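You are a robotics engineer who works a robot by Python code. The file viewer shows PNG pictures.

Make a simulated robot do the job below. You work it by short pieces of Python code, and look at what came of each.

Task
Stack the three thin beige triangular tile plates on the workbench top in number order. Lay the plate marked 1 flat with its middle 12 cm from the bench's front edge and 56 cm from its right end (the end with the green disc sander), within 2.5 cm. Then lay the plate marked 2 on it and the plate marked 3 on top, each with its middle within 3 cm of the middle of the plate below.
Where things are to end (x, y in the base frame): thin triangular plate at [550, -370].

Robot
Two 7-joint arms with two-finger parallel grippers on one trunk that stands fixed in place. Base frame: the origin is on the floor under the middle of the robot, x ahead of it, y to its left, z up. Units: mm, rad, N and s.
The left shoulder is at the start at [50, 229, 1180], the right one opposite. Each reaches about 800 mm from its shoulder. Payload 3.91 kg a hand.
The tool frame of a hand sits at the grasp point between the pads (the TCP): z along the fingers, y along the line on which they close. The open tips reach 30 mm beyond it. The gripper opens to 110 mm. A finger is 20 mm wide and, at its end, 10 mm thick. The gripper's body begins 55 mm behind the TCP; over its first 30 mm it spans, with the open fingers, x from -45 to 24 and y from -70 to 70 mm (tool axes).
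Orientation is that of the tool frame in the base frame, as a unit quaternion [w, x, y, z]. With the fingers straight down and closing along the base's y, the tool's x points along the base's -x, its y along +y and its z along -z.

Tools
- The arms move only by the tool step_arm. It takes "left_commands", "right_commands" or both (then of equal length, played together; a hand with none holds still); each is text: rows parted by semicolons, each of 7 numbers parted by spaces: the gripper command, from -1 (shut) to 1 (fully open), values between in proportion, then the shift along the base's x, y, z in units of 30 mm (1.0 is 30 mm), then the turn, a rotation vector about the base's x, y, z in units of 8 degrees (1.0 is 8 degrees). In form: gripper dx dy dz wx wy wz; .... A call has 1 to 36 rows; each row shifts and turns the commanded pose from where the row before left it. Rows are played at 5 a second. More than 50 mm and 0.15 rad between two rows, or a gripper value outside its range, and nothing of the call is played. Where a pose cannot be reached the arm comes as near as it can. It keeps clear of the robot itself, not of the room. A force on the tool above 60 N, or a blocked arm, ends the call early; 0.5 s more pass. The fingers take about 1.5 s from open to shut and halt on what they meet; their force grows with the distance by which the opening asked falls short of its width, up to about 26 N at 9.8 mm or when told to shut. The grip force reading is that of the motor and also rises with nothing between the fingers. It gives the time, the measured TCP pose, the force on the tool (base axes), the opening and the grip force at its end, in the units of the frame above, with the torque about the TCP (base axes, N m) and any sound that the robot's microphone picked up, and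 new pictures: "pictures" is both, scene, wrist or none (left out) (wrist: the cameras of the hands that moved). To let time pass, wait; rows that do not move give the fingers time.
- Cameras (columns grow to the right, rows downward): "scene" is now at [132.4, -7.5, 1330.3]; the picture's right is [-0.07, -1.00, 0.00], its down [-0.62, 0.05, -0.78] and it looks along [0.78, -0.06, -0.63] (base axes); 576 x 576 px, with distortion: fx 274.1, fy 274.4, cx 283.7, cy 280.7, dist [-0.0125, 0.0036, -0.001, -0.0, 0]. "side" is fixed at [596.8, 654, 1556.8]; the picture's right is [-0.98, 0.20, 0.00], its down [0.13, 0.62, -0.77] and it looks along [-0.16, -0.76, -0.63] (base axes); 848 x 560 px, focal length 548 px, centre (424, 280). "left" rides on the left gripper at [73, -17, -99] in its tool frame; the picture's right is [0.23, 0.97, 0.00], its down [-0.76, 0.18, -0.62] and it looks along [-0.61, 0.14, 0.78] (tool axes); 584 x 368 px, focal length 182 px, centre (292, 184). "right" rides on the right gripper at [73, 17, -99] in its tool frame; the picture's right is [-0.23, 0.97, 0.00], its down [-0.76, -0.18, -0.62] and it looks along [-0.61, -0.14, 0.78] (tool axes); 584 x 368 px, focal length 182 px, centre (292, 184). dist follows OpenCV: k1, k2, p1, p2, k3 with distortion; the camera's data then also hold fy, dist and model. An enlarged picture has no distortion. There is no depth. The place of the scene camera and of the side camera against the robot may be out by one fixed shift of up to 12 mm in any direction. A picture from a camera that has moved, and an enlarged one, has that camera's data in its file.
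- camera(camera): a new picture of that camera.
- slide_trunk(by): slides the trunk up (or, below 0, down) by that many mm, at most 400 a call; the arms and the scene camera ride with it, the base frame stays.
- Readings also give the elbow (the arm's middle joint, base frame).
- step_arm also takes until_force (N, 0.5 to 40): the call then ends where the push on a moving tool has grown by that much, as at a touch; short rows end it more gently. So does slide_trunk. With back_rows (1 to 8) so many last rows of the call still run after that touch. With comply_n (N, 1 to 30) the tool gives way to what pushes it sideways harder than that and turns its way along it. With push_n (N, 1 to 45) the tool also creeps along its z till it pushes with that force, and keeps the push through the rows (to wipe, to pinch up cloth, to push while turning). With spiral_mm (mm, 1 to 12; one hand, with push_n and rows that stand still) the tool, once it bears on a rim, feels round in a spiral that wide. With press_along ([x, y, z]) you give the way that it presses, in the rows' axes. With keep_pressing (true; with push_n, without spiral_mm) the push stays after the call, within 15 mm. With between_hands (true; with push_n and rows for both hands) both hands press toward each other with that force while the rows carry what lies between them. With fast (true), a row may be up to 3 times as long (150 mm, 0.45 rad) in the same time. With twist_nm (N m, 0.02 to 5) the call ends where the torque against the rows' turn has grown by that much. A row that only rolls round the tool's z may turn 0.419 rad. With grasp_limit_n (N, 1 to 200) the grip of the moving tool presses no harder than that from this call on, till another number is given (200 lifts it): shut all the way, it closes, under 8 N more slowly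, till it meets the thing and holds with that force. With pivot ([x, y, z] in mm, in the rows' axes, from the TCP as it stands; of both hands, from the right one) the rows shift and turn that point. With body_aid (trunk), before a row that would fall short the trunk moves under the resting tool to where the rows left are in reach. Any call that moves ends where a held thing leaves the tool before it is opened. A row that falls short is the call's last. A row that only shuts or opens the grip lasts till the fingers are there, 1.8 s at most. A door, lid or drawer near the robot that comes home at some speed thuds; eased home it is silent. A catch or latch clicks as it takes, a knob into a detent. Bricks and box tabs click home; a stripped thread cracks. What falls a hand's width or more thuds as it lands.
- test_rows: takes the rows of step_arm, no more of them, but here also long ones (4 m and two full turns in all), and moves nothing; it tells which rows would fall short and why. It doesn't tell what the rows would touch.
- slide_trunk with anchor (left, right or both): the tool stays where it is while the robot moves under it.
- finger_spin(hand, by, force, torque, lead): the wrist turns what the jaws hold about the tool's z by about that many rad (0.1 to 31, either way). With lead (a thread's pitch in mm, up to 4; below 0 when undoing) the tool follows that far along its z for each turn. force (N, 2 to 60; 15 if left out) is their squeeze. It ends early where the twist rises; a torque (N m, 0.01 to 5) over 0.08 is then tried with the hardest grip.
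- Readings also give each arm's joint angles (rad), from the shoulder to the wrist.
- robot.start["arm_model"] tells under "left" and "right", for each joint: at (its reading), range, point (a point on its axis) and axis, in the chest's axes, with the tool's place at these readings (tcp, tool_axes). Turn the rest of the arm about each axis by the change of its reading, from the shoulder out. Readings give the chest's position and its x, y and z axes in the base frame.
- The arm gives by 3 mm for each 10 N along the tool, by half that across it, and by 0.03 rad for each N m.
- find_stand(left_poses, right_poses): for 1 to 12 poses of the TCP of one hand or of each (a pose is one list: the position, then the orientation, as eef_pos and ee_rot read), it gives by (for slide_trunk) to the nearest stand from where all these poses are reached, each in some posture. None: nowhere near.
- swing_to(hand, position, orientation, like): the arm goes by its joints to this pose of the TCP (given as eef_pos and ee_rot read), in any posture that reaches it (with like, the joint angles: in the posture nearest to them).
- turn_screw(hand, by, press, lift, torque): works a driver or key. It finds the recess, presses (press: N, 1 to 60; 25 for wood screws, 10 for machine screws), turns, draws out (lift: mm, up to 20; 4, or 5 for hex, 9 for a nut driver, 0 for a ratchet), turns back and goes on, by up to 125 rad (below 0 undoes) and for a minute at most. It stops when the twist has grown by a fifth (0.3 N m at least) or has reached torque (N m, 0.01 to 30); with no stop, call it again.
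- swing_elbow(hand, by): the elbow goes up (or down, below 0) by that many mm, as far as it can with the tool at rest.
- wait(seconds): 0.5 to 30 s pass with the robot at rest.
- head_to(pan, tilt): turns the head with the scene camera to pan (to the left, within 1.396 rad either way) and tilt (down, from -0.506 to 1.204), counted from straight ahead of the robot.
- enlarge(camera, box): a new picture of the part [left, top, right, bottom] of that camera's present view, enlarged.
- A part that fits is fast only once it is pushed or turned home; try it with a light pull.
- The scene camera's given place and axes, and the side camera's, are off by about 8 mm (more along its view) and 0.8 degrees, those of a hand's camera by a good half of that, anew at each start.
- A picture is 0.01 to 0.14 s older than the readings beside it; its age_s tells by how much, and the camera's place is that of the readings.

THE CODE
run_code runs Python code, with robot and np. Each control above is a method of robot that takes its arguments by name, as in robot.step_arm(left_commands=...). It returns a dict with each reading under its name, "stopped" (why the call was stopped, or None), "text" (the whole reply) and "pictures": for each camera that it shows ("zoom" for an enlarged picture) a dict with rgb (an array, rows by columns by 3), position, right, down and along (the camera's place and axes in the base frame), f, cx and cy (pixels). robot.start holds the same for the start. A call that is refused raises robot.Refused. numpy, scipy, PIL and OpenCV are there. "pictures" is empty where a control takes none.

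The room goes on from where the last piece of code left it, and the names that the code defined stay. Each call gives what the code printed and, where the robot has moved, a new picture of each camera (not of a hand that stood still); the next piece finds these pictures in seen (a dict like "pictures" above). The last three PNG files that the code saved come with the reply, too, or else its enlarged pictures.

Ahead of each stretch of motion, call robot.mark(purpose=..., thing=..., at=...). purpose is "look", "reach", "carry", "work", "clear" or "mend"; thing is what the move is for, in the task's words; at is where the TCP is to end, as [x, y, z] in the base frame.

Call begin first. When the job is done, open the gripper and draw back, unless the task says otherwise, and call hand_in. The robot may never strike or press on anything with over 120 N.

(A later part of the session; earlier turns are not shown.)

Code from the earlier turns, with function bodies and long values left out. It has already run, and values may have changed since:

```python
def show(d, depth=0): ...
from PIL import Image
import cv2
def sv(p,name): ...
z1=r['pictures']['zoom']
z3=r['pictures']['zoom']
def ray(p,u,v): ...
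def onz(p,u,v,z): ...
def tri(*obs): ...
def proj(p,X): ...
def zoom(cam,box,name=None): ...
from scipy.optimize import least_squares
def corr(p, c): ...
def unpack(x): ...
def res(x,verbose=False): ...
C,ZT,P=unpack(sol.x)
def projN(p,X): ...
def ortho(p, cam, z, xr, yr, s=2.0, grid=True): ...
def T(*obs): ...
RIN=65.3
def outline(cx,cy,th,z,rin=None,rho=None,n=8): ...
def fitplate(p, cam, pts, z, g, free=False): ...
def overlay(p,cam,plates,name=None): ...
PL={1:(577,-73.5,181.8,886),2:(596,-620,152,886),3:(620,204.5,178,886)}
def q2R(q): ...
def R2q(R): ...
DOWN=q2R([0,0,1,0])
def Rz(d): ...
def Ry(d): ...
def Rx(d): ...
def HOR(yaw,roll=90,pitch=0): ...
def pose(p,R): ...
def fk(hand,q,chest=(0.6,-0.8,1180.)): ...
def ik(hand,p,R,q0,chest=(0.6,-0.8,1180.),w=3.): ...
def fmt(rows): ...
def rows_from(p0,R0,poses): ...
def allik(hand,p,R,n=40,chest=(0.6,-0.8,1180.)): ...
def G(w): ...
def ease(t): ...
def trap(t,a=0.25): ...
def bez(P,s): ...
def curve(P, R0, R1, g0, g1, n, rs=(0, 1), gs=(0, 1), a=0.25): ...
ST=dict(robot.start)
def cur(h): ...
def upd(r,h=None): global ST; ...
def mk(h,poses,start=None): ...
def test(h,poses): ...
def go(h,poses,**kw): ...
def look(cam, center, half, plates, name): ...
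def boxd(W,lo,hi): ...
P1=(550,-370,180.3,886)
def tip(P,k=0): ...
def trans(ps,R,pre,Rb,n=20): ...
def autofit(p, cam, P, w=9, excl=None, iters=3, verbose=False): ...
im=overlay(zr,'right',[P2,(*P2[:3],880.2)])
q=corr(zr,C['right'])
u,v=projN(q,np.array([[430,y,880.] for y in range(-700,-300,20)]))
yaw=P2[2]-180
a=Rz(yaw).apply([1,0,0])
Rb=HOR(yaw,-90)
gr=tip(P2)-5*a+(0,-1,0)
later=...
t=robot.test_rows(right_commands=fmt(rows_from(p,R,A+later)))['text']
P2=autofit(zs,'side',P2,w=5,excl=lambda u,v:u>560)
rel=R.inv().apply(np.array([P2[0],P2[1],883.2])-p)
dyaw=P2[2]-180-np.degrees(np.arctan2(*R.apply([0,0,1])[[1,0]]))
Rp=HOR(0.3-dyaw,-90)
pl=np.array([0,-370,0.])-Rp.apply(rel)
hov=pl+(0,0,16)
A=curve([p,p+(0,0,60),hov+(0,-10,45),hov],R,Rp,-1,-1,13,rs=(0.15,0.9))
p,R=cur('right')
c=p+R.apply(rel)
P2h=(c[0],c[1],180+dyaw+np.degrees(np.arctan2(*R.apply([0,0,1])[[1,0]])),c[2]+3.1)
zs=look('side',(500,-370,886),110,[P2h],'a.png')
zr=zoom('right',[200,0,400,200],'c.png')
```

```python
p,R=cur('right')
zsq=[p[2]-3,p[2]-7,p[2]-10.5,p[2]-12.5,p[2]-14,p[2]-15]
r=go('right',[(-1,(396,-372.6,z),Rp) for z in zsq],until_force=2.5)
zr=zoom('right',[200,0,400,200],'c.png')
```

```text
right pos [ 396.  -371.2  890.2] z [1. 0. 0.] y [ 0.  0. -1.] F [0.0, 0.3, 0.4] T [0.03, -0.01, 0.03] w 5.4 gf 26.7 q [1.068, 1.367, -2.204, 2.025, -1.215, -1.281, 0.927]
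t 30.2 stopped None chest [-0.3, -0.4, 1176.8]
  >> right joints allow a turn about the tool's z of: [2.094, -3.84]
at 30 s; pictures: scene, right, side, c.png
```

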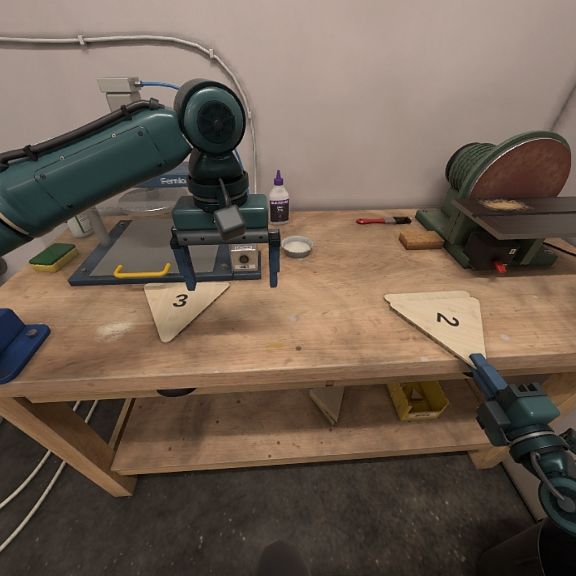

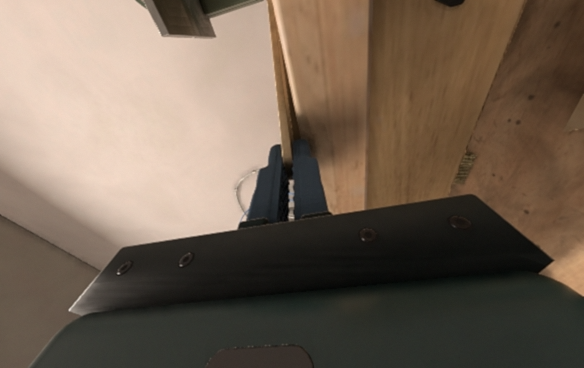

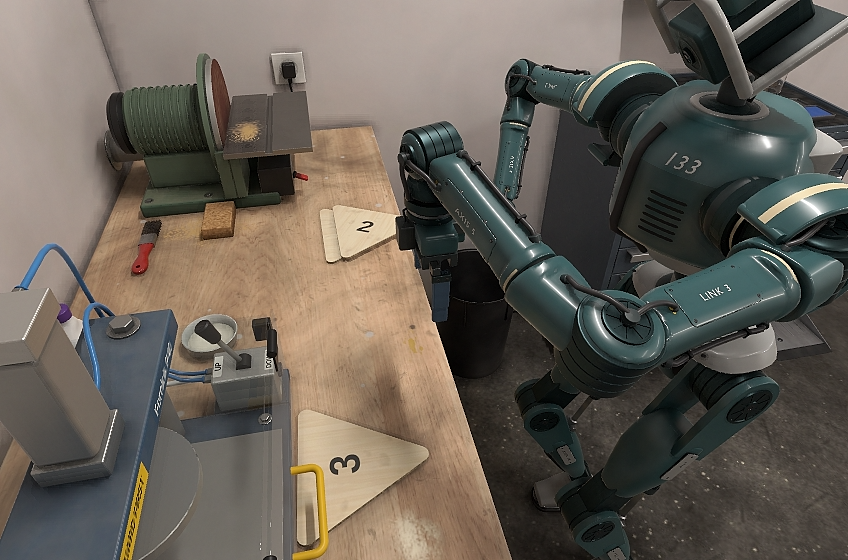

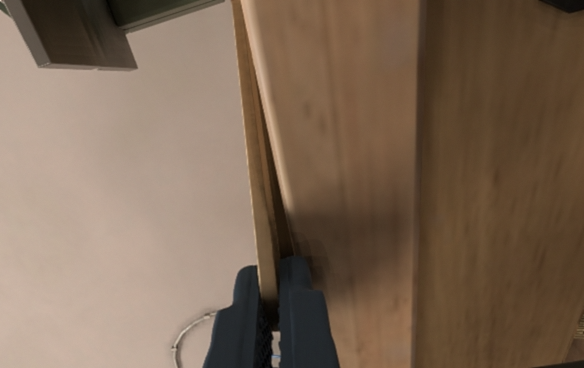

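```python
p,R=cur('right'); gO=G(18)
robot.mark(purpose='clear',thing='plate marked 2',at=[360,-370,902])
A=[(gO,p,R)]+[(gO,(x,y,z),Rp) for x,y,z in [(391,p[1],p[2]),(378,-371,p[2]),(365,-370.5,p[2]),(359,-370,894),(360,-370,902.3)]]
A[0]=(gO,p,R)
r=go('right',A)
p,R=cur('right')
robot.mark(purpose='work',thing='plate marked 2',at=[401,-370,902])
r=go('right',[(gO,(x,-370,902.3),Rp) for x in (364,369,374,379,383)],until_force=6)
P2=(531,-368.8,180.3,892.4)
zs=look('side',(520,-370,886),110,[P1,P2],'a.png'); zc_=look('scene',(490,-370,886),150,[P1,P2],'b.png'); zr=zoom('right',[200,40,400,200],'c.png')
```

```text
right pos [ 359.  -370.9  900.5] z [ 1.    0.   -0.01] y [-0.01 -0.   -1.  ] F [-0.3, 0.5, 0.0] T [0.0, 0.01, 0.01] w 18.7 gf 0.1 q [1.025, 1.461, -2.218, 2.128, -1.283, -1.3, 0.901]
t 32.0 stopped None chest [-0.3, -0.3, 1176.8]
  >> right joints allow a turn about the tool's z of: [2.094, -3.84]
right pos [ 384.5 -370.1  902. ] z [ 1. -0.  0.] y [ 0. -0. -1.] F [0.3, 0.1, -0.4] T [-0.03, 0.04, 0.01] w 18.7 gf 0.1 q [1.047, 1.426, -2.176, 2.094, -1.23, -1.269, 0.892]
t 33.4 stopped None chest [-0.3, -0.4, 1176.8]
  >> right joints allow a turn about the tool's z of: [2.094, -3.84]
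at 33 s; pictures: scene, right, side, a.png, b.png, c.png
```

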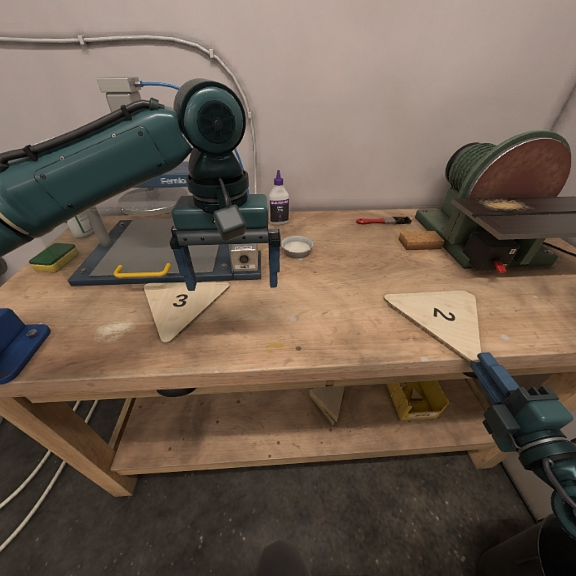

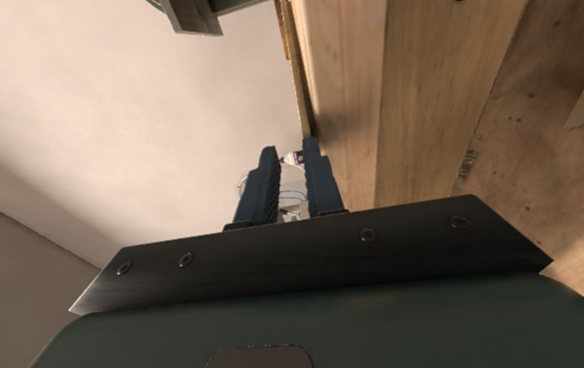

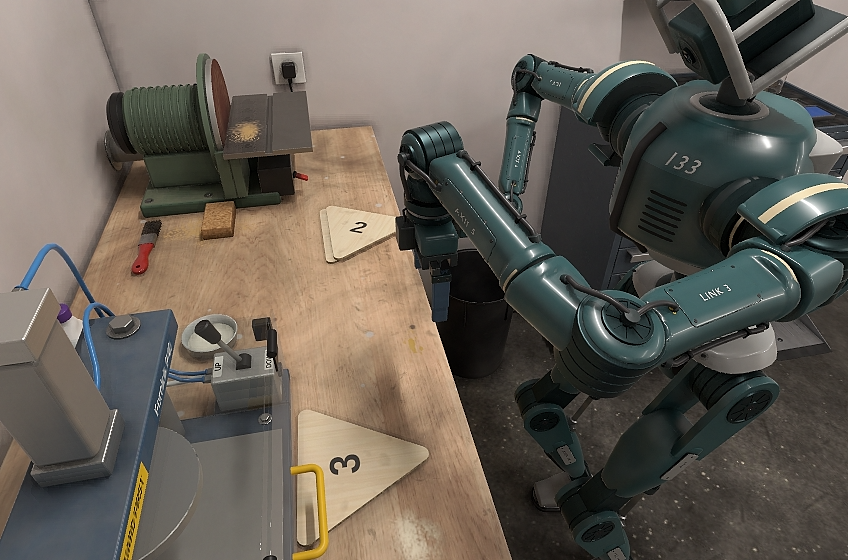

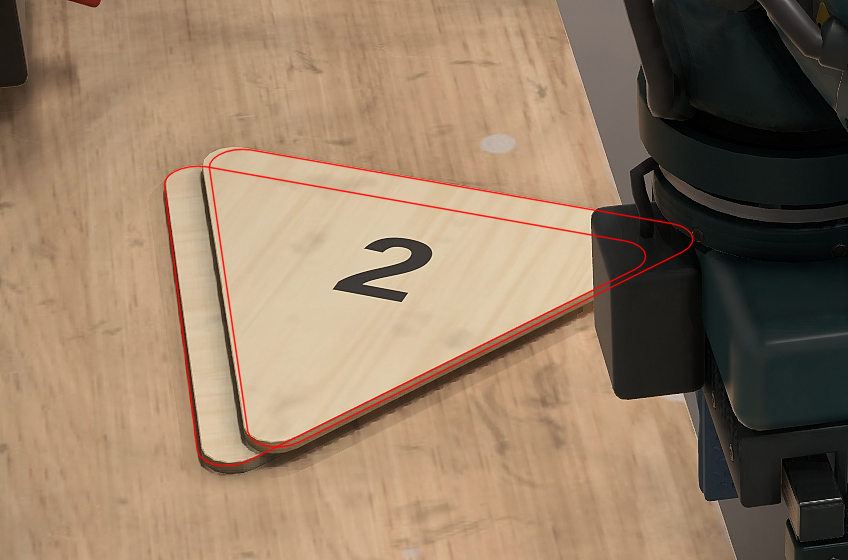

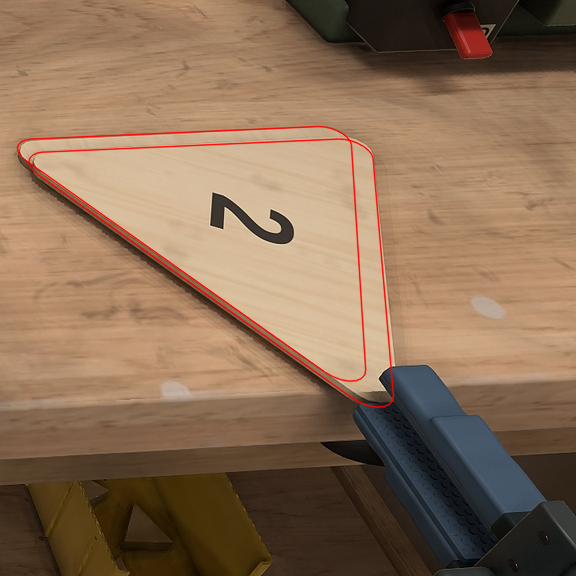

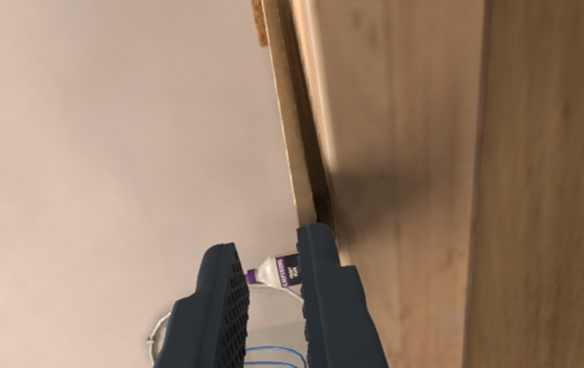

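```python
p,R=cur('right')
r=go('right',[(gO,(x,-370,902.0),Rp) for x in (388,393,397.5,400,400.8)],until_force=4)
P2=(550,-369,180.3,892.4)
zs=look('side',(520,-370,886),110,[P1,P2],'a.png'); zc_=look('scene',(490,-370,886),150,[P1,P2],'b.png')
P2=autofit(zs,'side',P2,w=4,excl=lambda u,v:u>585)
p,R=cur('right')
for yc in (-130,-60,0):
  for yw in (0,15,25):
    a3=Rz(yw).apply([1,0,0]); t3=np.array([0,yc,883.2])-118.6*a3; t3[0]=387
    Rg=HOR(yw,-90)
    seq=[(0,(355,-360,902),Rp),(0,t3-50*a3,Rg),(0,t3-5*a3,Rg),(0,t3-5*a3+(0,0,45),Rg),(0,(396,-370,930),Rp)]
    print(yc,yw,t3.round(),robot.test_rows(right_commands=fmt(rows_from(p,R,seq)))['text'][:200])
```

```text
right pos [ 400.8 -369.6  902.7] z [ 1. -0.  0.] y [ 0. -0. -1.] F [-0.6, 0.2, -0.7] T [0.01, 0.02, -0.01] w 18.7 gf 0.1 q [1.061, 1.401, -2.15, 2.066, -1.196, -1.239, 0.89]
t 34.7 stopped None chest [-0.4, -0.4, 1176.8]
  >> right joints allow a turn about the tool's z of: [2.094, -3.84]
fit side [ 549.9 -371.5  180.3  892.4] n [22, 24, 21] med 0.21
-130 0 [ 387. -130.  883.] every row is in reach
-130 15 [ 387. -161.  883.] every row is in reach
-130 25 [ 387. -180.  883.] every row is in reach
-60 0 [387. -60. 883.] every row is in reach
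-60 15 [387. -91. 883.] every row is in reach
-60 25 [ 387. -110.  883.] every row is in reach
0 0 [387.   0. 883.] every row is in reach
0 15 [387. -31. 883.] every row is in reach
0 25 [387. -50. 883.] every row is in reach
at 35 s; pictures: scene, right, side, a.png, b.png
```

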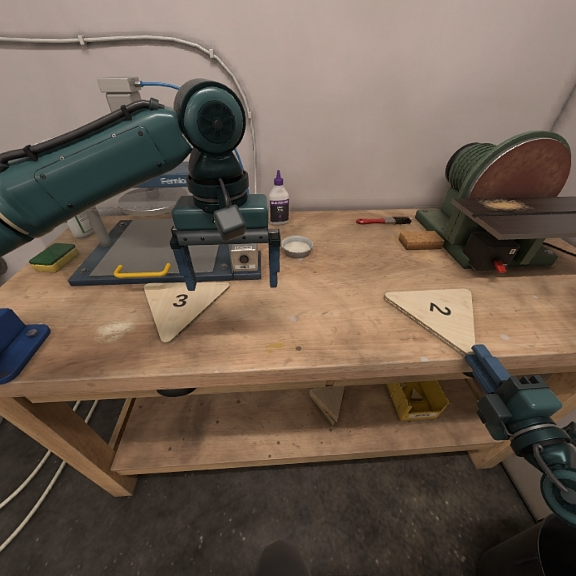

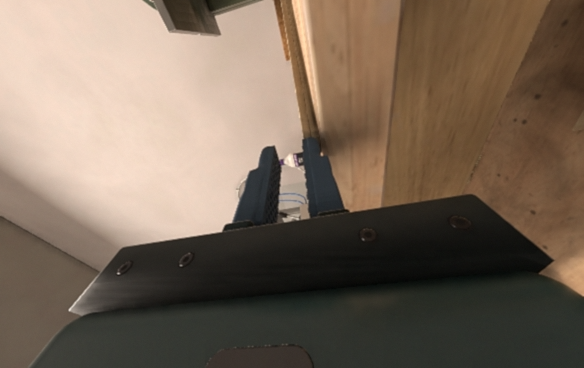

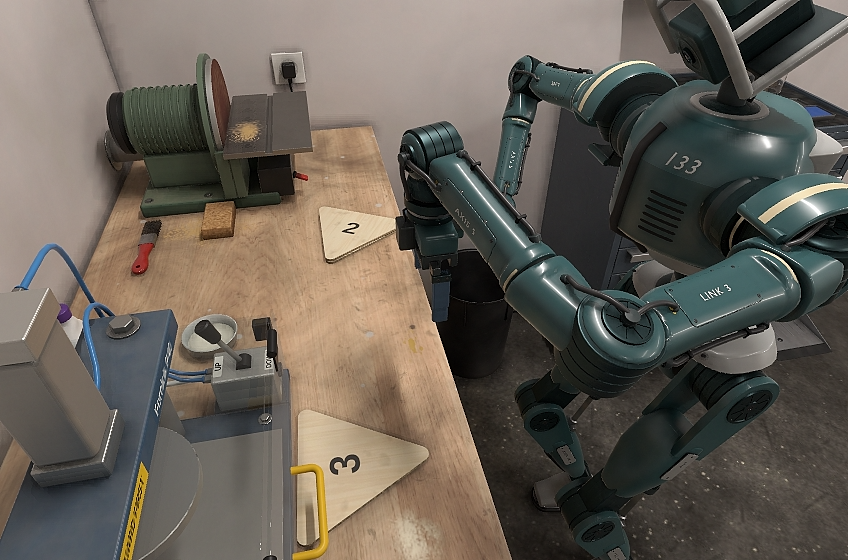

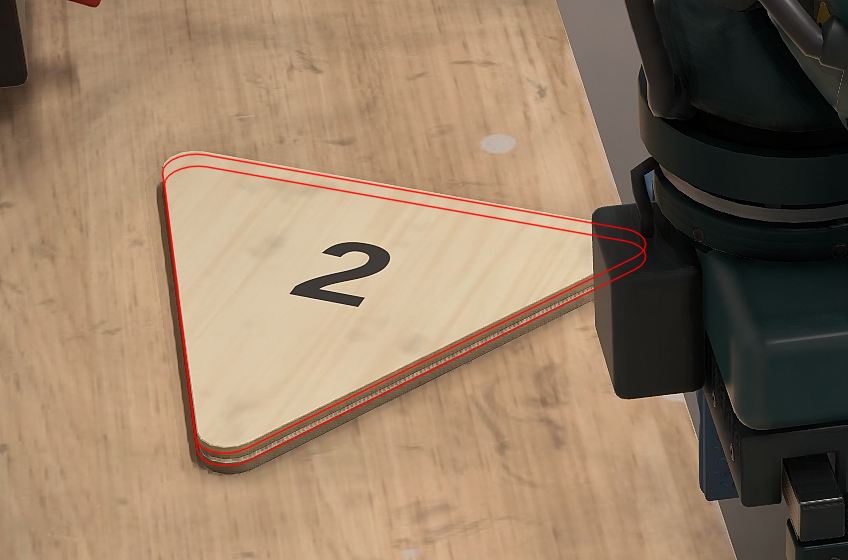

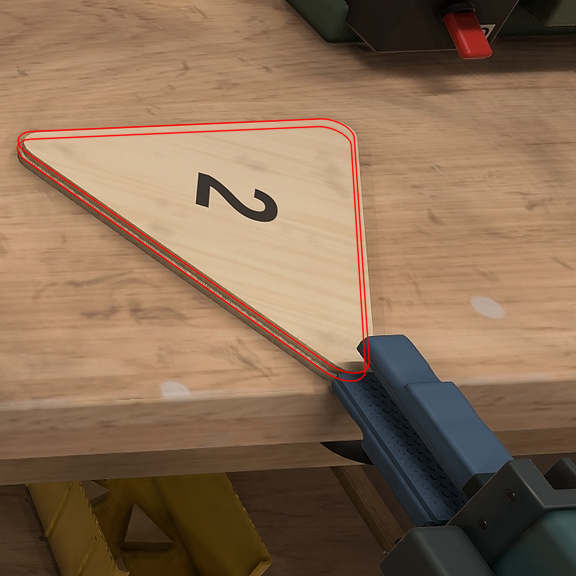

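```python
print('handle root',T(('side',z3,263,386),('scene',z1,95,160)))
print('handle bar',T(('side',z3,319,395),('scene',z1,80,181)))
print('guard corner?',T(('side',z3,211,287),('scene',z1,226,162)))
zs3=look('side',(620,204,886),120,[PL[3]],'a.png')
P3=autofit(zs3,'side',(620,204.5,178,886.3),w=4)
zoom('side',[0,230,400,560],'b.png')
pL,RL=cur('left'); pR,RR_=cur('right')
t3=np.array([596,205.3,916.3])
AL=curve([pL,(560,165,1060),t3+(0,0,70),t3+(0,0,7)],RL,DOWN,1,G(56),11,gs=(0,0.8))
c3e=np.array([502,-40,916.3]); turn=12
t3e=c3e+Rz(turn).apply(t3-np.array([P3[0],P3[1],916.3])); print(t3e)
BL=curve([t3,t3+(-75,-40,0),t3e+(25,80,0),t3e],DOWN,Rz(turn)*DOWN,G(56),G(56),14)
test('left',AL+BL)
for gg,pp,RR in BL:
    yw=np.degrees((RR*DOWN.inv()).as_rotvec()[2]); c=pp+Rz(yw).apply(np.array([P3[0],P3[1],916.3])-t3); print(c.round(),outline(c[0],c[1],P3[2]+yw,886)[:,0].max().round(1))
```

```text
handle root (array([683.97, 233.76, 941.72]), [0.9, 0.9])
handle bar (array([651.04, 242.44, 938.04]), [2.5, 2.5])
guard corner? (array([726.29, 115.64, 903.36]), [0.7, 0.7])
fit side [619.8 203.4 177.7 886.3] n [24, 23, 22] med 0.22
[478.33 -43.08 916.3 ]
every row is in reach
[616. 202. 916.] 685.1
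[607. 195. 916.] 674.7
[592. 183. 916.] 659.0
[576. 164. 916.] 641.7
[562. 141. 916.] 629.6
[551. 118. 916.] 620.0
[541.  93. 916.] 612.1
[533.  68. 916.] 605.5
[525.  43. 916.] 599.8
[518.  17. 916.] 594.5
[512.  -7. 916.] 589.4
[506. -26. 916.] 585.5
[503. -36. 916.] 582.9
[502. -40. 916.] 582.0
at 35 s; pictures: scene, side, a.png, b.png
```

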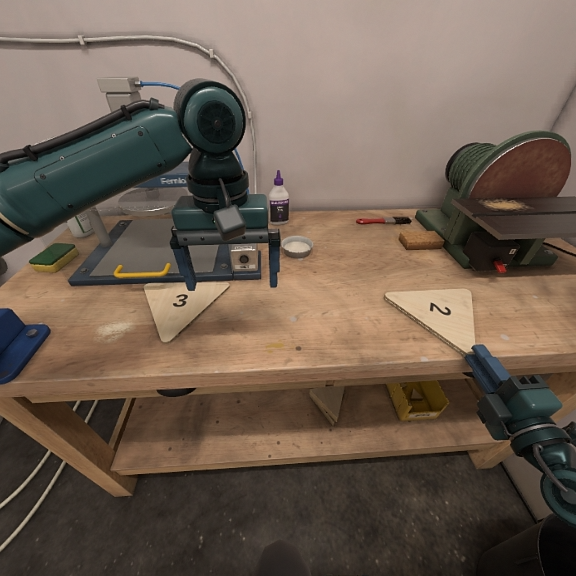

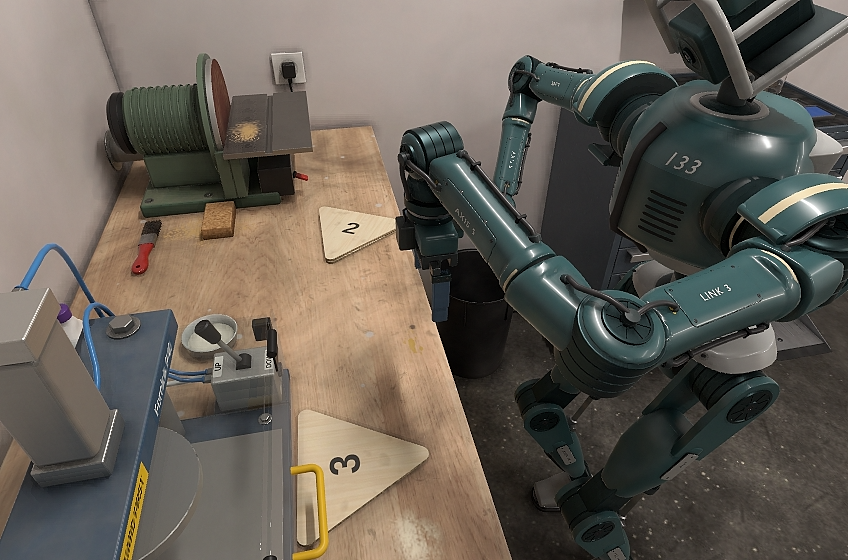

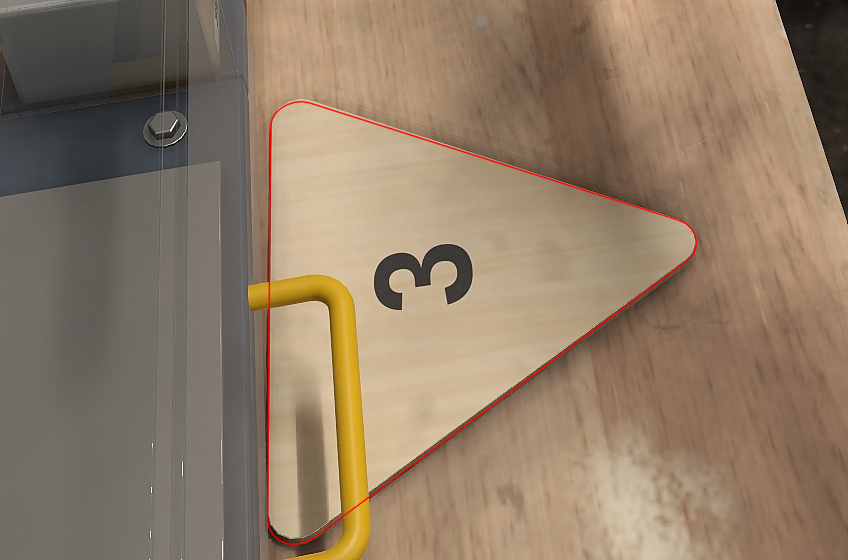

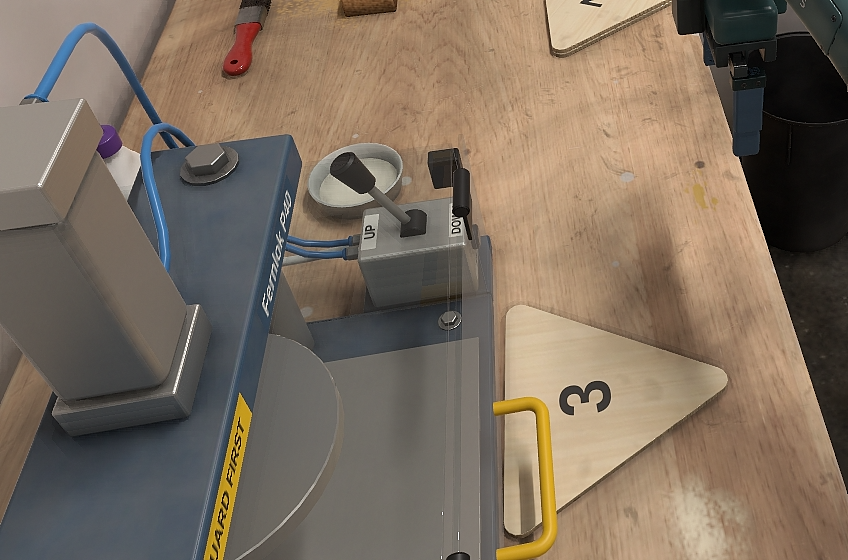

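```python
pL,RL=cur('left'); pR,RR_=cur('right')
AR=curve([pR,pR+(-45,0,0),(350,-335,895)],RR_,Rp,gO,G(34),11,gs=(0.3,1))
robot.mark(purpose='reach',thing='plate marked 3',at=t3.round().tolist())
r=upd(robot.step_arm(left_commands=mk('left',AL),right_commands=mk('right',AR),pictures='none'))
p,R=cur('left')
if r['stopped'] is None and np.linalg.norm(p-t3-(0,0,7))<4:
    r=go('left',[(G(56),(p[0],p[1],p[2]-2*i),R) for i in range(1,7)],until_force=3)
```

```text
left pos [595.9 205.1 921.8] z [-0. -0. -1.] y [-0.  1. -0.] F [-0.2, 0.0, 0.6] T [-0.01, -0.02, 0.0] w 56.3 gf 0.0 q [1.403, 0.463, -1.47, 1.035, 1.431, -1.518, 0.569]
right pos [ 349.1 -336.   894. ] z [ 1.    0.01 -0.  ] y [ 0.   -0.01 -1.  ] F [0.2, 0.3, -0.4] T [-0.02, 0.05, -0.04] w 34.0 gf 0.1 q [0.908, 1.367, -2.157, 2.166, -1.264, -1.405, 0.792]
t 37.6 stopped None chest [-0.3, 0.1, 1177.7]
  >> left joints allow a turn about the tool's z of: [3.491, -2.443]
  >> right joints allow a turn about the tool's z of: [2.094, -3.84]
left pos [596.9 205.4 916.2] z [-0.  0. -1.] y [0. 1. 0.] F [-1.2, 0.4, 0.4] T [0.04, 0.03, -0.01] w 56.3 gf 0.0 q [1.391, 0.457, -1.468, 1.023, 1.422, -1.508, 0.564]
t 39.3 stopped stopped in row 6 (left hand): the force on the tool changed by as much as was asked; the commanded pose now lies on the row's line, as far along as the tool got chest [-0.4, 0.1, 1177.7]
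  >> left joints allow a turn about the tool's z of: [3.491, -2.443]
  >> stopped in row 6 (left hand): the force on the tool changed by as much as was asked; the commanded pose now lies on the row's line, as far along as the tool got
at 39 s; pictures: scene, right, left, side
```

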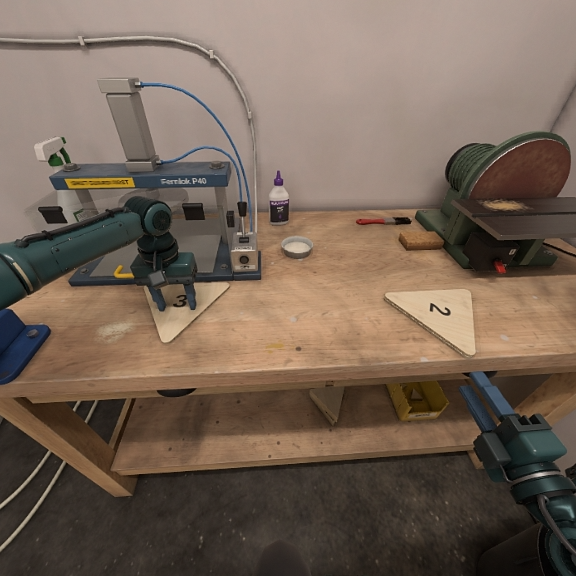

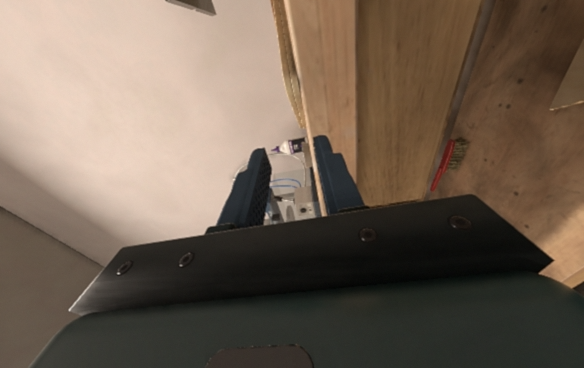

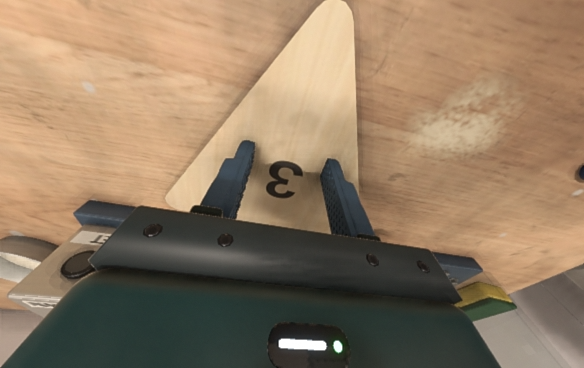

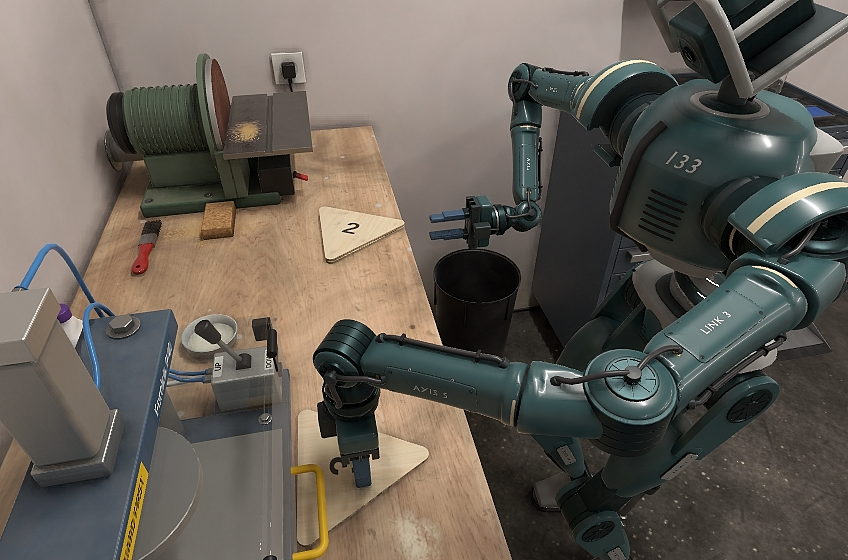

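```python
p,R=cur('left')
off=p-np.array([P3[0],P3[1],p[2]]); t3e=np.array([501,-40,p[2]])+Rz(turn).apply(off)
BL=[(G(56),p,R)]*2+curve([p,p+(-75,-40,0),t3e+(25,80,0),t3e],R,Rz(turn)*R,G(56),G(56),16)
robot.mark(purpose='carry',thing='plate marked 3',at=t3e.round().tolist())
r=go('left',BL,push_n=7)
P3e=(501,-40,P3[2]+turn,886.3)
zs=look('side',(480,-40,886),110,[P3e],'a.png'); zc_=look('scene',(480,-40,886),150,[P3e],'b.png')
```

```text
left pos [476.8 -42.8 915.7] z [ 0.01  0.   -1.  ] y [-0.21  0.98  0.  ] F [-0.3, 3.2, 8.0] T [0.01, 0.06, -0.01] w 55.5 gf 0.0 q [1.319, 0.068, -1.449, 1.288, 1.297, -1.599, 1.41]
t 43.4 stopped None chest [-0.8, 0.4, 1177.8]
  >> left joints allow a turn about the tool's z of: [4.363, -1.571]
at 43 s; pictures: scene, left, side, a.png, b.png
```

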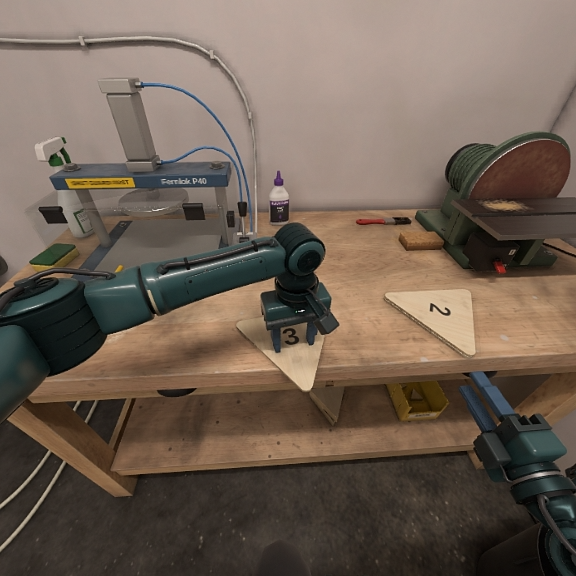

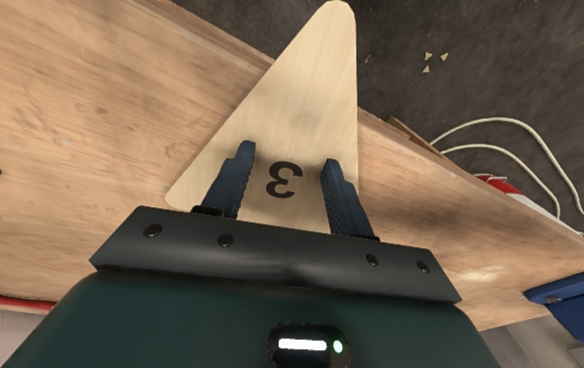

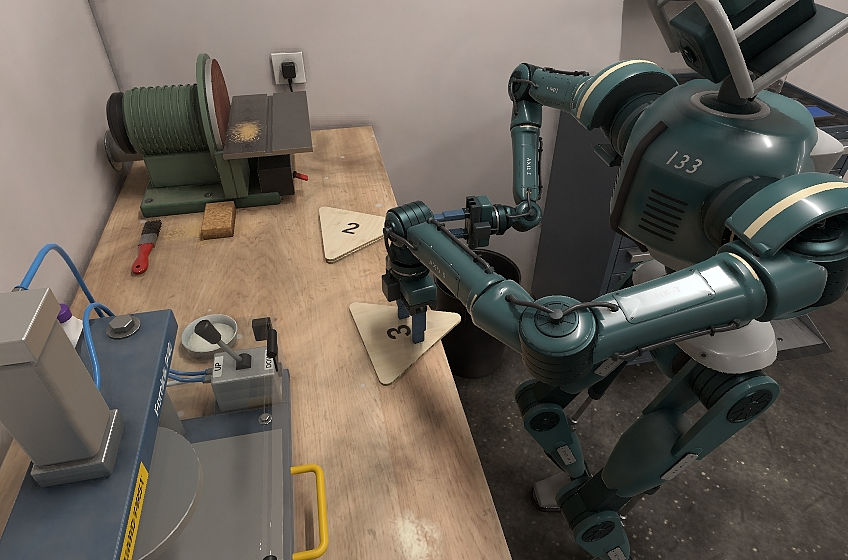

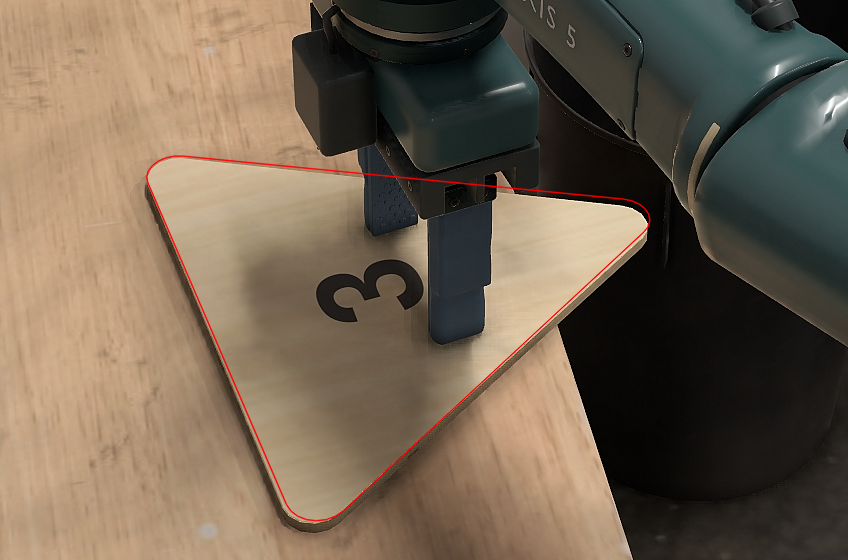

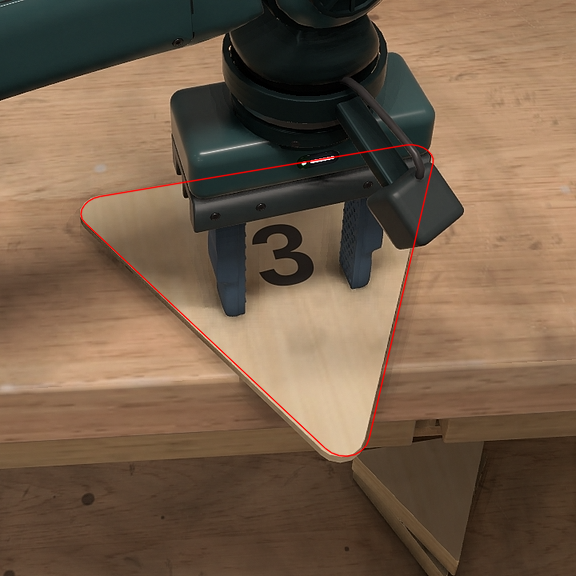

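```python
P3=autofit(zs,'side',P3e,w=4,excl=lambda u,v:(340<u<530 and v<215)); autofit(zc_,'scene',P3,w=4,excl=lambda u,v:(u>165 and v<260))
yaw=P3[2]-180; a=Rz(yaw).apply([1,0,0]); Rg=HOR(yaw,-90); tp3=tip(P3); print(tp3)
gr=tp3-4*a; gr[2]=883.0; pre=gr-44*a
pL,RL=cur('left'); pR,RR_=cur('right')
AL=curve([pL,pL+(0,0,80),(480,80,1010),(480,230,1010)],RL,DOWN,G(56),1,13,rs=(0.15,1),gs=(0.25,0.9))
AR=curve([pR,(335,-200,890),pre+(-22,-25,0),pre],RR_,Rg,G(34),G(34),13)
for gg,pp,RR in AR: print(pp.round(),(pp+RR.apply([0,0,30])).round())
t=robot.test_rows(left_commands=mk('left',AL),right_commands=mk('right',AR))['text']; print(t)
if t.startswith('every row'):
    robot.mark(purpose='reach',thing='plate marked 3',at=gr.round().tolist())
    r=upd(robot.step_arm(left_commands=mk('left',AL),right_commands=mk('right',AR),pictures='none'))
    zs=look('side',(450,-40,886),110,[P3],'a.png'); P3=autofit(zs,'side',P3,w=4)
    zr=zoom('right',[220,70,380,200]); overlay(zr,'right',[P3,(*P3[:3],880.2)],'b.png')
```

```text
fit side [501.9 -38.1 189.2 886.3] n [14, 24, 24] med 0.21
fit scene [501.2 -38.5 189.4 886.3] n [14, 5, 24] med 0.06
[384.79 -57.16 886.3 ]
[ 348. -331.  894.] [ 378. -331.  894.]
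[ 347. -319.  894.] [ 377. -318.  894.]
[ 345. -297.  893.] [ 375. -296.  893.]
[ 342. -269.  892.] [ 372. -268.  892.]
[ 338. -242.  891.] [ 368. -240.  891.]
[ 335. -214.  890.] [ 365. -211.  890.]
[ 332. -186.  888.] [ 362. -183.  888.]
[ 330. -158.  887.] [ 359. -155.  887.]
[ 328. -130.  886.] [ 358. -126.  886.]
[ 328. -102.  884.] [357. -98. 884.]
[330. -80. 883.] [360. -76. 883.]
[335. -68. 883.] [365. -64. 883.]
[337. -65. 883.] [367. -60. 883.]
every row is in reach
left pos [ 479.2  152.1 1003. ] z [-0. -0. -1.] y [-0.07  1.   -0.  ] F [-0.4, 0.6, 0.1] T [0.03, 0.01, 0.0] w 92.8 gf 0.0 q [1.405, 0.627, -1.297, 1.681, 1.457, -1.759, 1.091]
right pos [ 327.9 -141.9  886.4] z [0.99 0.11 0.  ] y [ 0. -0. -1.] F [0.0, -0.1, -0.6] T [-0.01, -0.01, 0.0] w 34.0 gf 0.1 q [0.738, 0.784, -2.063, 2.206, -1.152, -1.695, 0.321]
t 45.7 stopped None chest [-1.4, 0.5, 1177.2]
  >> right hand out of reach, approached as far as the arm can: row 9 (row 9: the arm would meet the robot's body; short by 12.0 mm and 0.0 rad)
  >> left joints allow a turn about the tool's z of: [4.014, -1.92]
  >> right joints allow a turn about the tool's z of: [2.793, -3.491]
fit side [501.6 -38.8 189.3 886.3] n [18, 24, 11] med 0.21
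at 46 s; pictures: scene, right, left, side, a.png, b.png
```

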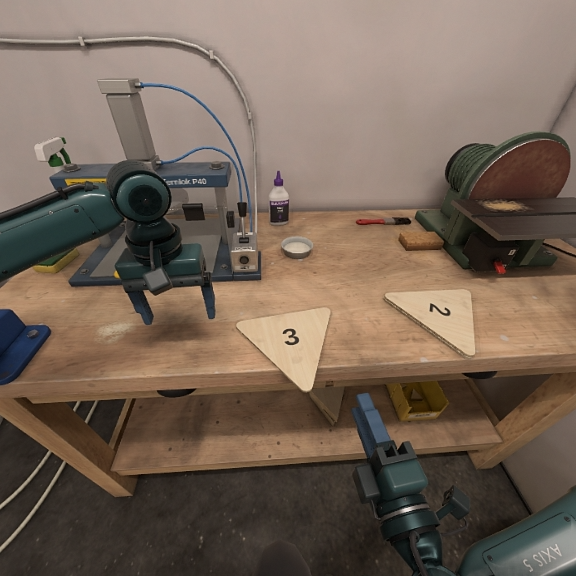

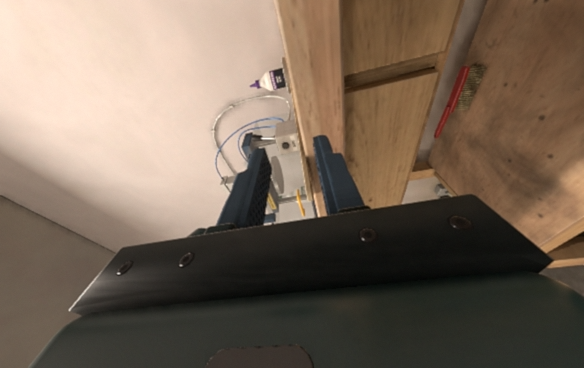

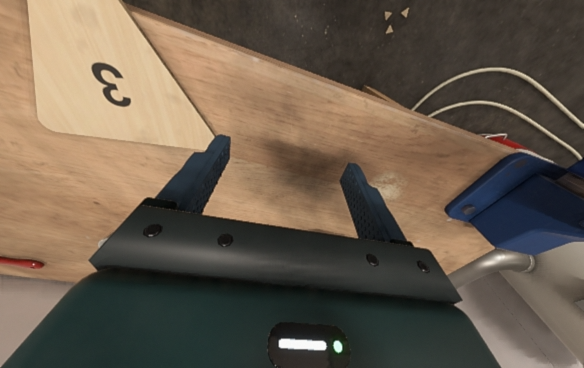

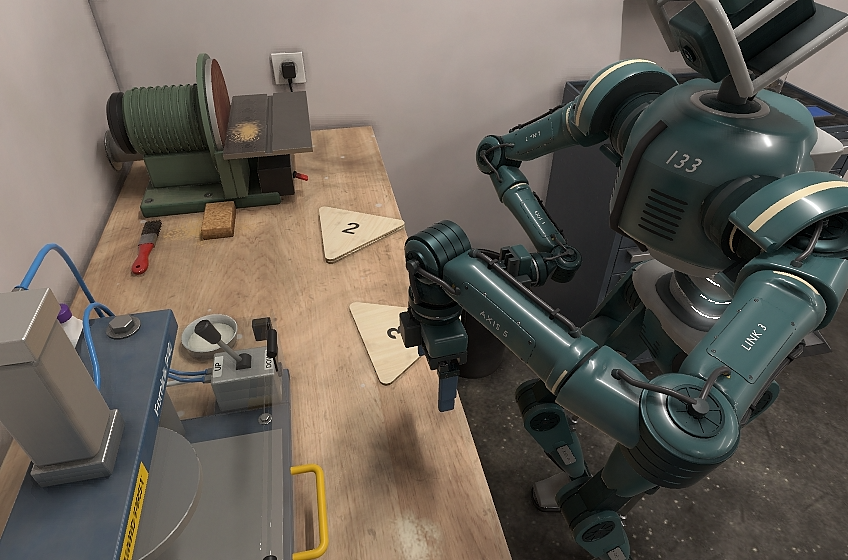

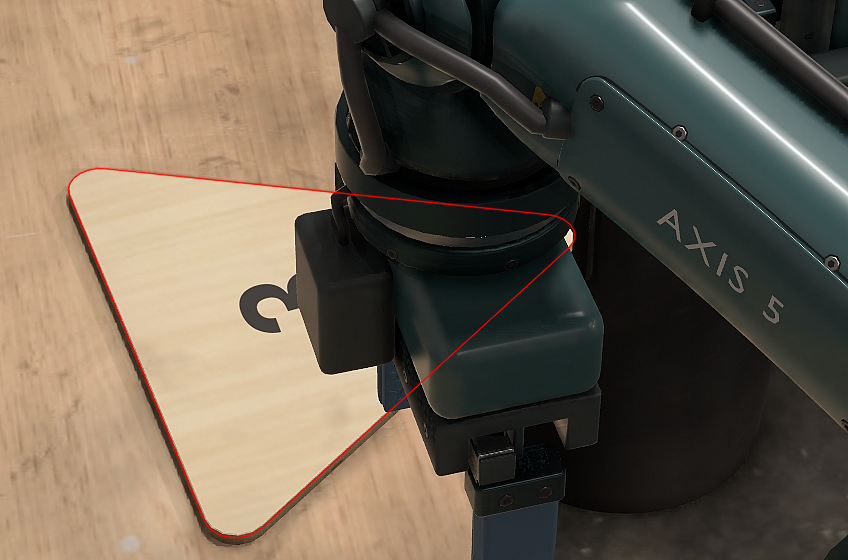

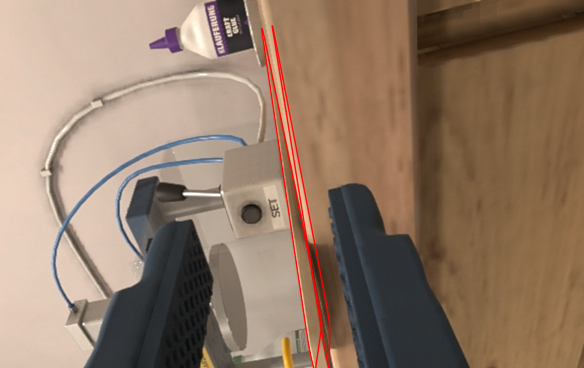

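```python
zc_=look('scene',(470,-40,886),150,[P3],'b.png'); P3s=autofit(zc_,'scene',P3,w=4)
a=Rz(P3[2]-180).apply([1,0,0]); YG=25; Rg=HOR(YG,-90); ah=Rz(YG).apply([1,0,0])
gr=tip(P3)+26*a-30*ah+(0,1.5,0); gr[2]=883.0
p,R=cur('right')
A=curve([p,(350,-112,883.5),gr-22*ah,gr],R,Rg,G(34),G(24),9,rs=(0,0.75),gs=(0.5,1))
for gg,pp,RR in A:
    w=pp-190*RR.apply([0,0,1]); print(pp.round(1),'wrist',w.round(),np.hypot(w[0],w[1]).round())
later=[(0,gr+(0,0,45),Rg),(0,(395,-220,935),HOR(20,-90)),(0,(395,-378,912),HOR(16,-90)),(0,(395,-378,896),HOR(16,-90)),(0,(358,-374,896),HOR(8,-90)),(0,(401,-371,908),Rp)]
t=robot.test_rows(right_commands=fmt(rows_from(p,R,A+later)))['text']; print(t)
if t.startswith('every row'):
    robot.mark(purpose='reach',thing='plate marked 3',at=gr.round().tolist())
    r=go('right',A)
    zc_=look('scene',(430,-50,886),110,[P3],'b.png'); zr=zoom('right',[220,70,380,200],'c.png')
```

```text
fit scene [501.1 -38.9 189.4 886.3] n [24, 24, 24] med 0.18
[ 329.7 -139.4  886.2] wrist [ 141. -164.  886.] 217.0
[ 335.  -131.6  885.5] wrist [ 148. -167.  885.] 223.0
[ 342.4 -119.7  884.7] wrist [ 158. -167.  885.] 230.0
[ 349.5 -107.5  884.1] wrist [ 169. -166.  884.] 237.0
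[356.6 -95.2 883.6] wrist [ 180. -165.  884.] 244.0
[364.2 -83.3 883.3] wrist [ 191. -162.  883.] 250.0
[373.  -72.4 883.1] wrist [ 201. -153.  883.] 252.0
[380.3 -66.5 883. ] wrist [ 208. -147.  883.] 255.0
[383. -65. 883.] wrist [ 211. -145.  883.] 256.0
every row is in reach
right pos [384.2 -63.9 883. ] z [ 0.91  0.42 -0.  ] y [-0. -0. -1.] F [-0.3, -0.2, -0.2] T [-0.02, 0.0, 0.01] w 23.6 gf 0.0 q [0.935, 0.681, -2.066, 2.07, -1.058, -1.33, 0.424]
t 48.0 stopped None chest [0.2, 0.4, 1177.5]
  >> right joints allow a turn about the tool's z of: [2.793, -3.665]
at 48 s; pictures: scene, right, side, b.png, c.png
```

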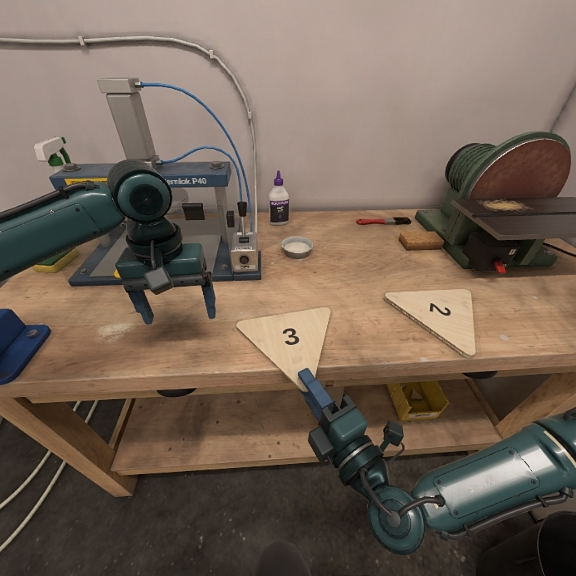

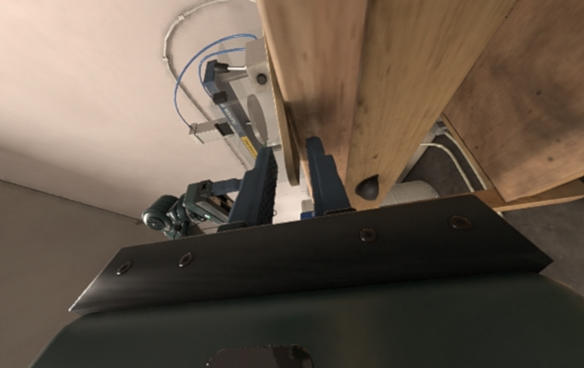

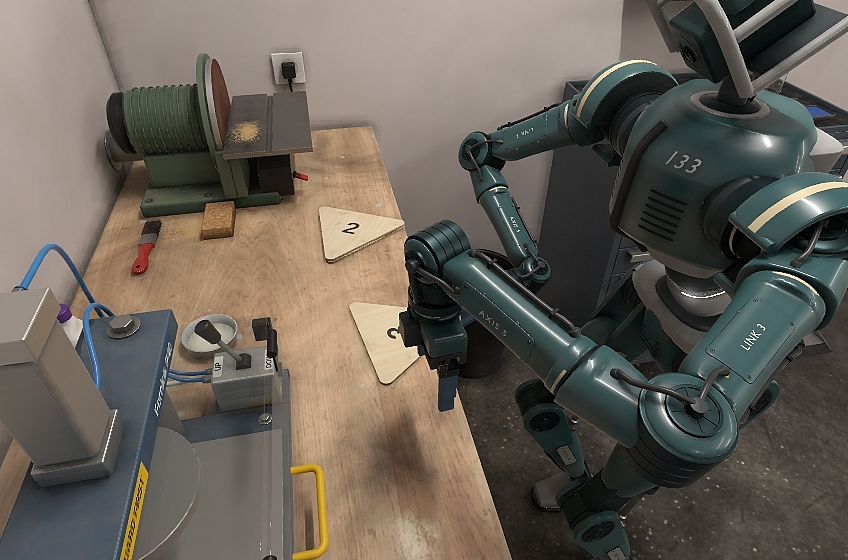

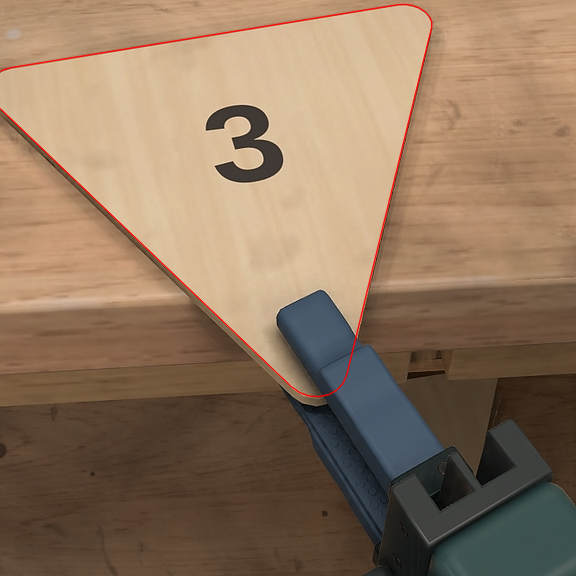

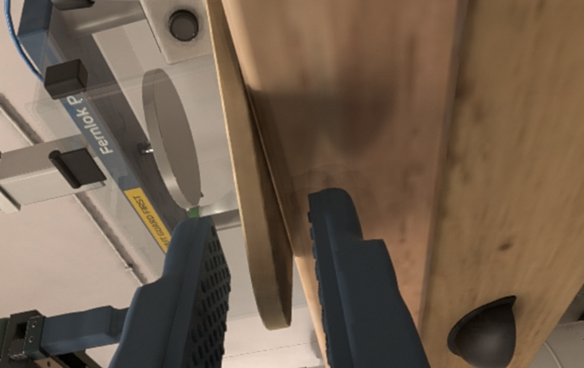

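```python
r=upd(robot.step_arm(right_commands='-1 0 0 0 0 0 0',pictures='none'),'right')
zc_=look('scene',(470,-40,886),150,[P3],'b.png'); P3=autofit(zc_,'scene',P3,w=4)
def hyaw(R): return np.degrees(np.arctan2(*R.apply([0,0,1])[[1,0]]))
p,R=cur('right')
rel=R.inv().apply(np.array([P3[0]+0.3,P3[1],883.2])-p); dyaw=P3[2]-180-hyaw(R); print(rel,dyaw)
Rp3=HOR(0.3-dyaw,-90)
pl=np.array([0,-370.8,0.])-Rp3.apply(rel); pl[0]=426.3-max(Rp3.apply([s,0,30])[0] for s in(-10,10)); pl[2]=p[2]+12.3; print(pl,pl+Rp3.apply(rel))
hov=pl+(0,0,15)
A=curve([p,p+(0,0,70),hov+(0,15,45),hov],R,Rp3,-1,-1,15,rs=(0.15,0.9))
t=robot.test_rows(right_commands=mk('right',A))['text']; print(t)
if t.startswith('every row') and 3.5<ST['right_gripper_width']<7 and ST['right_grip_force']>20:
    robot.mark(purpose='carry',thing='plate marked 3',at=pl.round().tolist())
    r=go('right',A)
    p,R=cur('right'); c=p+R.apply(rel); P3h=(c[0],c[1],180+dyaw+hyaw(R),c[2]+3.1); print(np.round(P3h,1))
    zs=look('side',(500,-370,886),110,[P3h],'a.png'); zc_=look('scene',(490,-370,886),150,[P3h],'b.png'); zr=zoom('right',[200,0,400,200],'c.png')
```

```text
right pos [384.4 -64.  883. ] z [ 0.91  0.42 -0.  ] y [-0. -0. -1.] F [1.1, -0.4, -0.4] T [0.04, -0.05, -0.03] w 5.7 gf 25.7 q [0.934, 0.681, -2.066, 2.07, -1.058, -1.33, 0.426]
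t 48.7 stopped None chest [0.2, 0.4, 1177.5]
  >> right joints allow a turn about the tool's z of: [2.793, -3.665]
fit scene [501.1 -38.9 189.4 886.3] n [23, 24, 24] med 0.19
[ 26.43  -0.56 116.67] -15.477470069600916
[ 394.71 -377.09  895.3 ] [ 514.17 -370.8   895.86]
every row is in reach
right pos [ 394.9 -377.9  911.2] z [ 0.96  0.28 -0.  ] y [-0.  0. -1.] F [0.7, 0.1, -0.1] T [-0.06, 0.09, 0.02] w 5.6 gf 25.9 q [1.075, 1.531, -2.112, 1.969, -1.607, -0.983, 1.232]
t 52.1 stopped None chest [0.2, 0.3, 1177.3]
  >> right joints allow a turn about the tool's z of: [1.745, -4.189]
[ 514.3 -371.1  180.6  914.7]
at 52 s; pictures: scene, right, side, a.png, b.png, c.png
```

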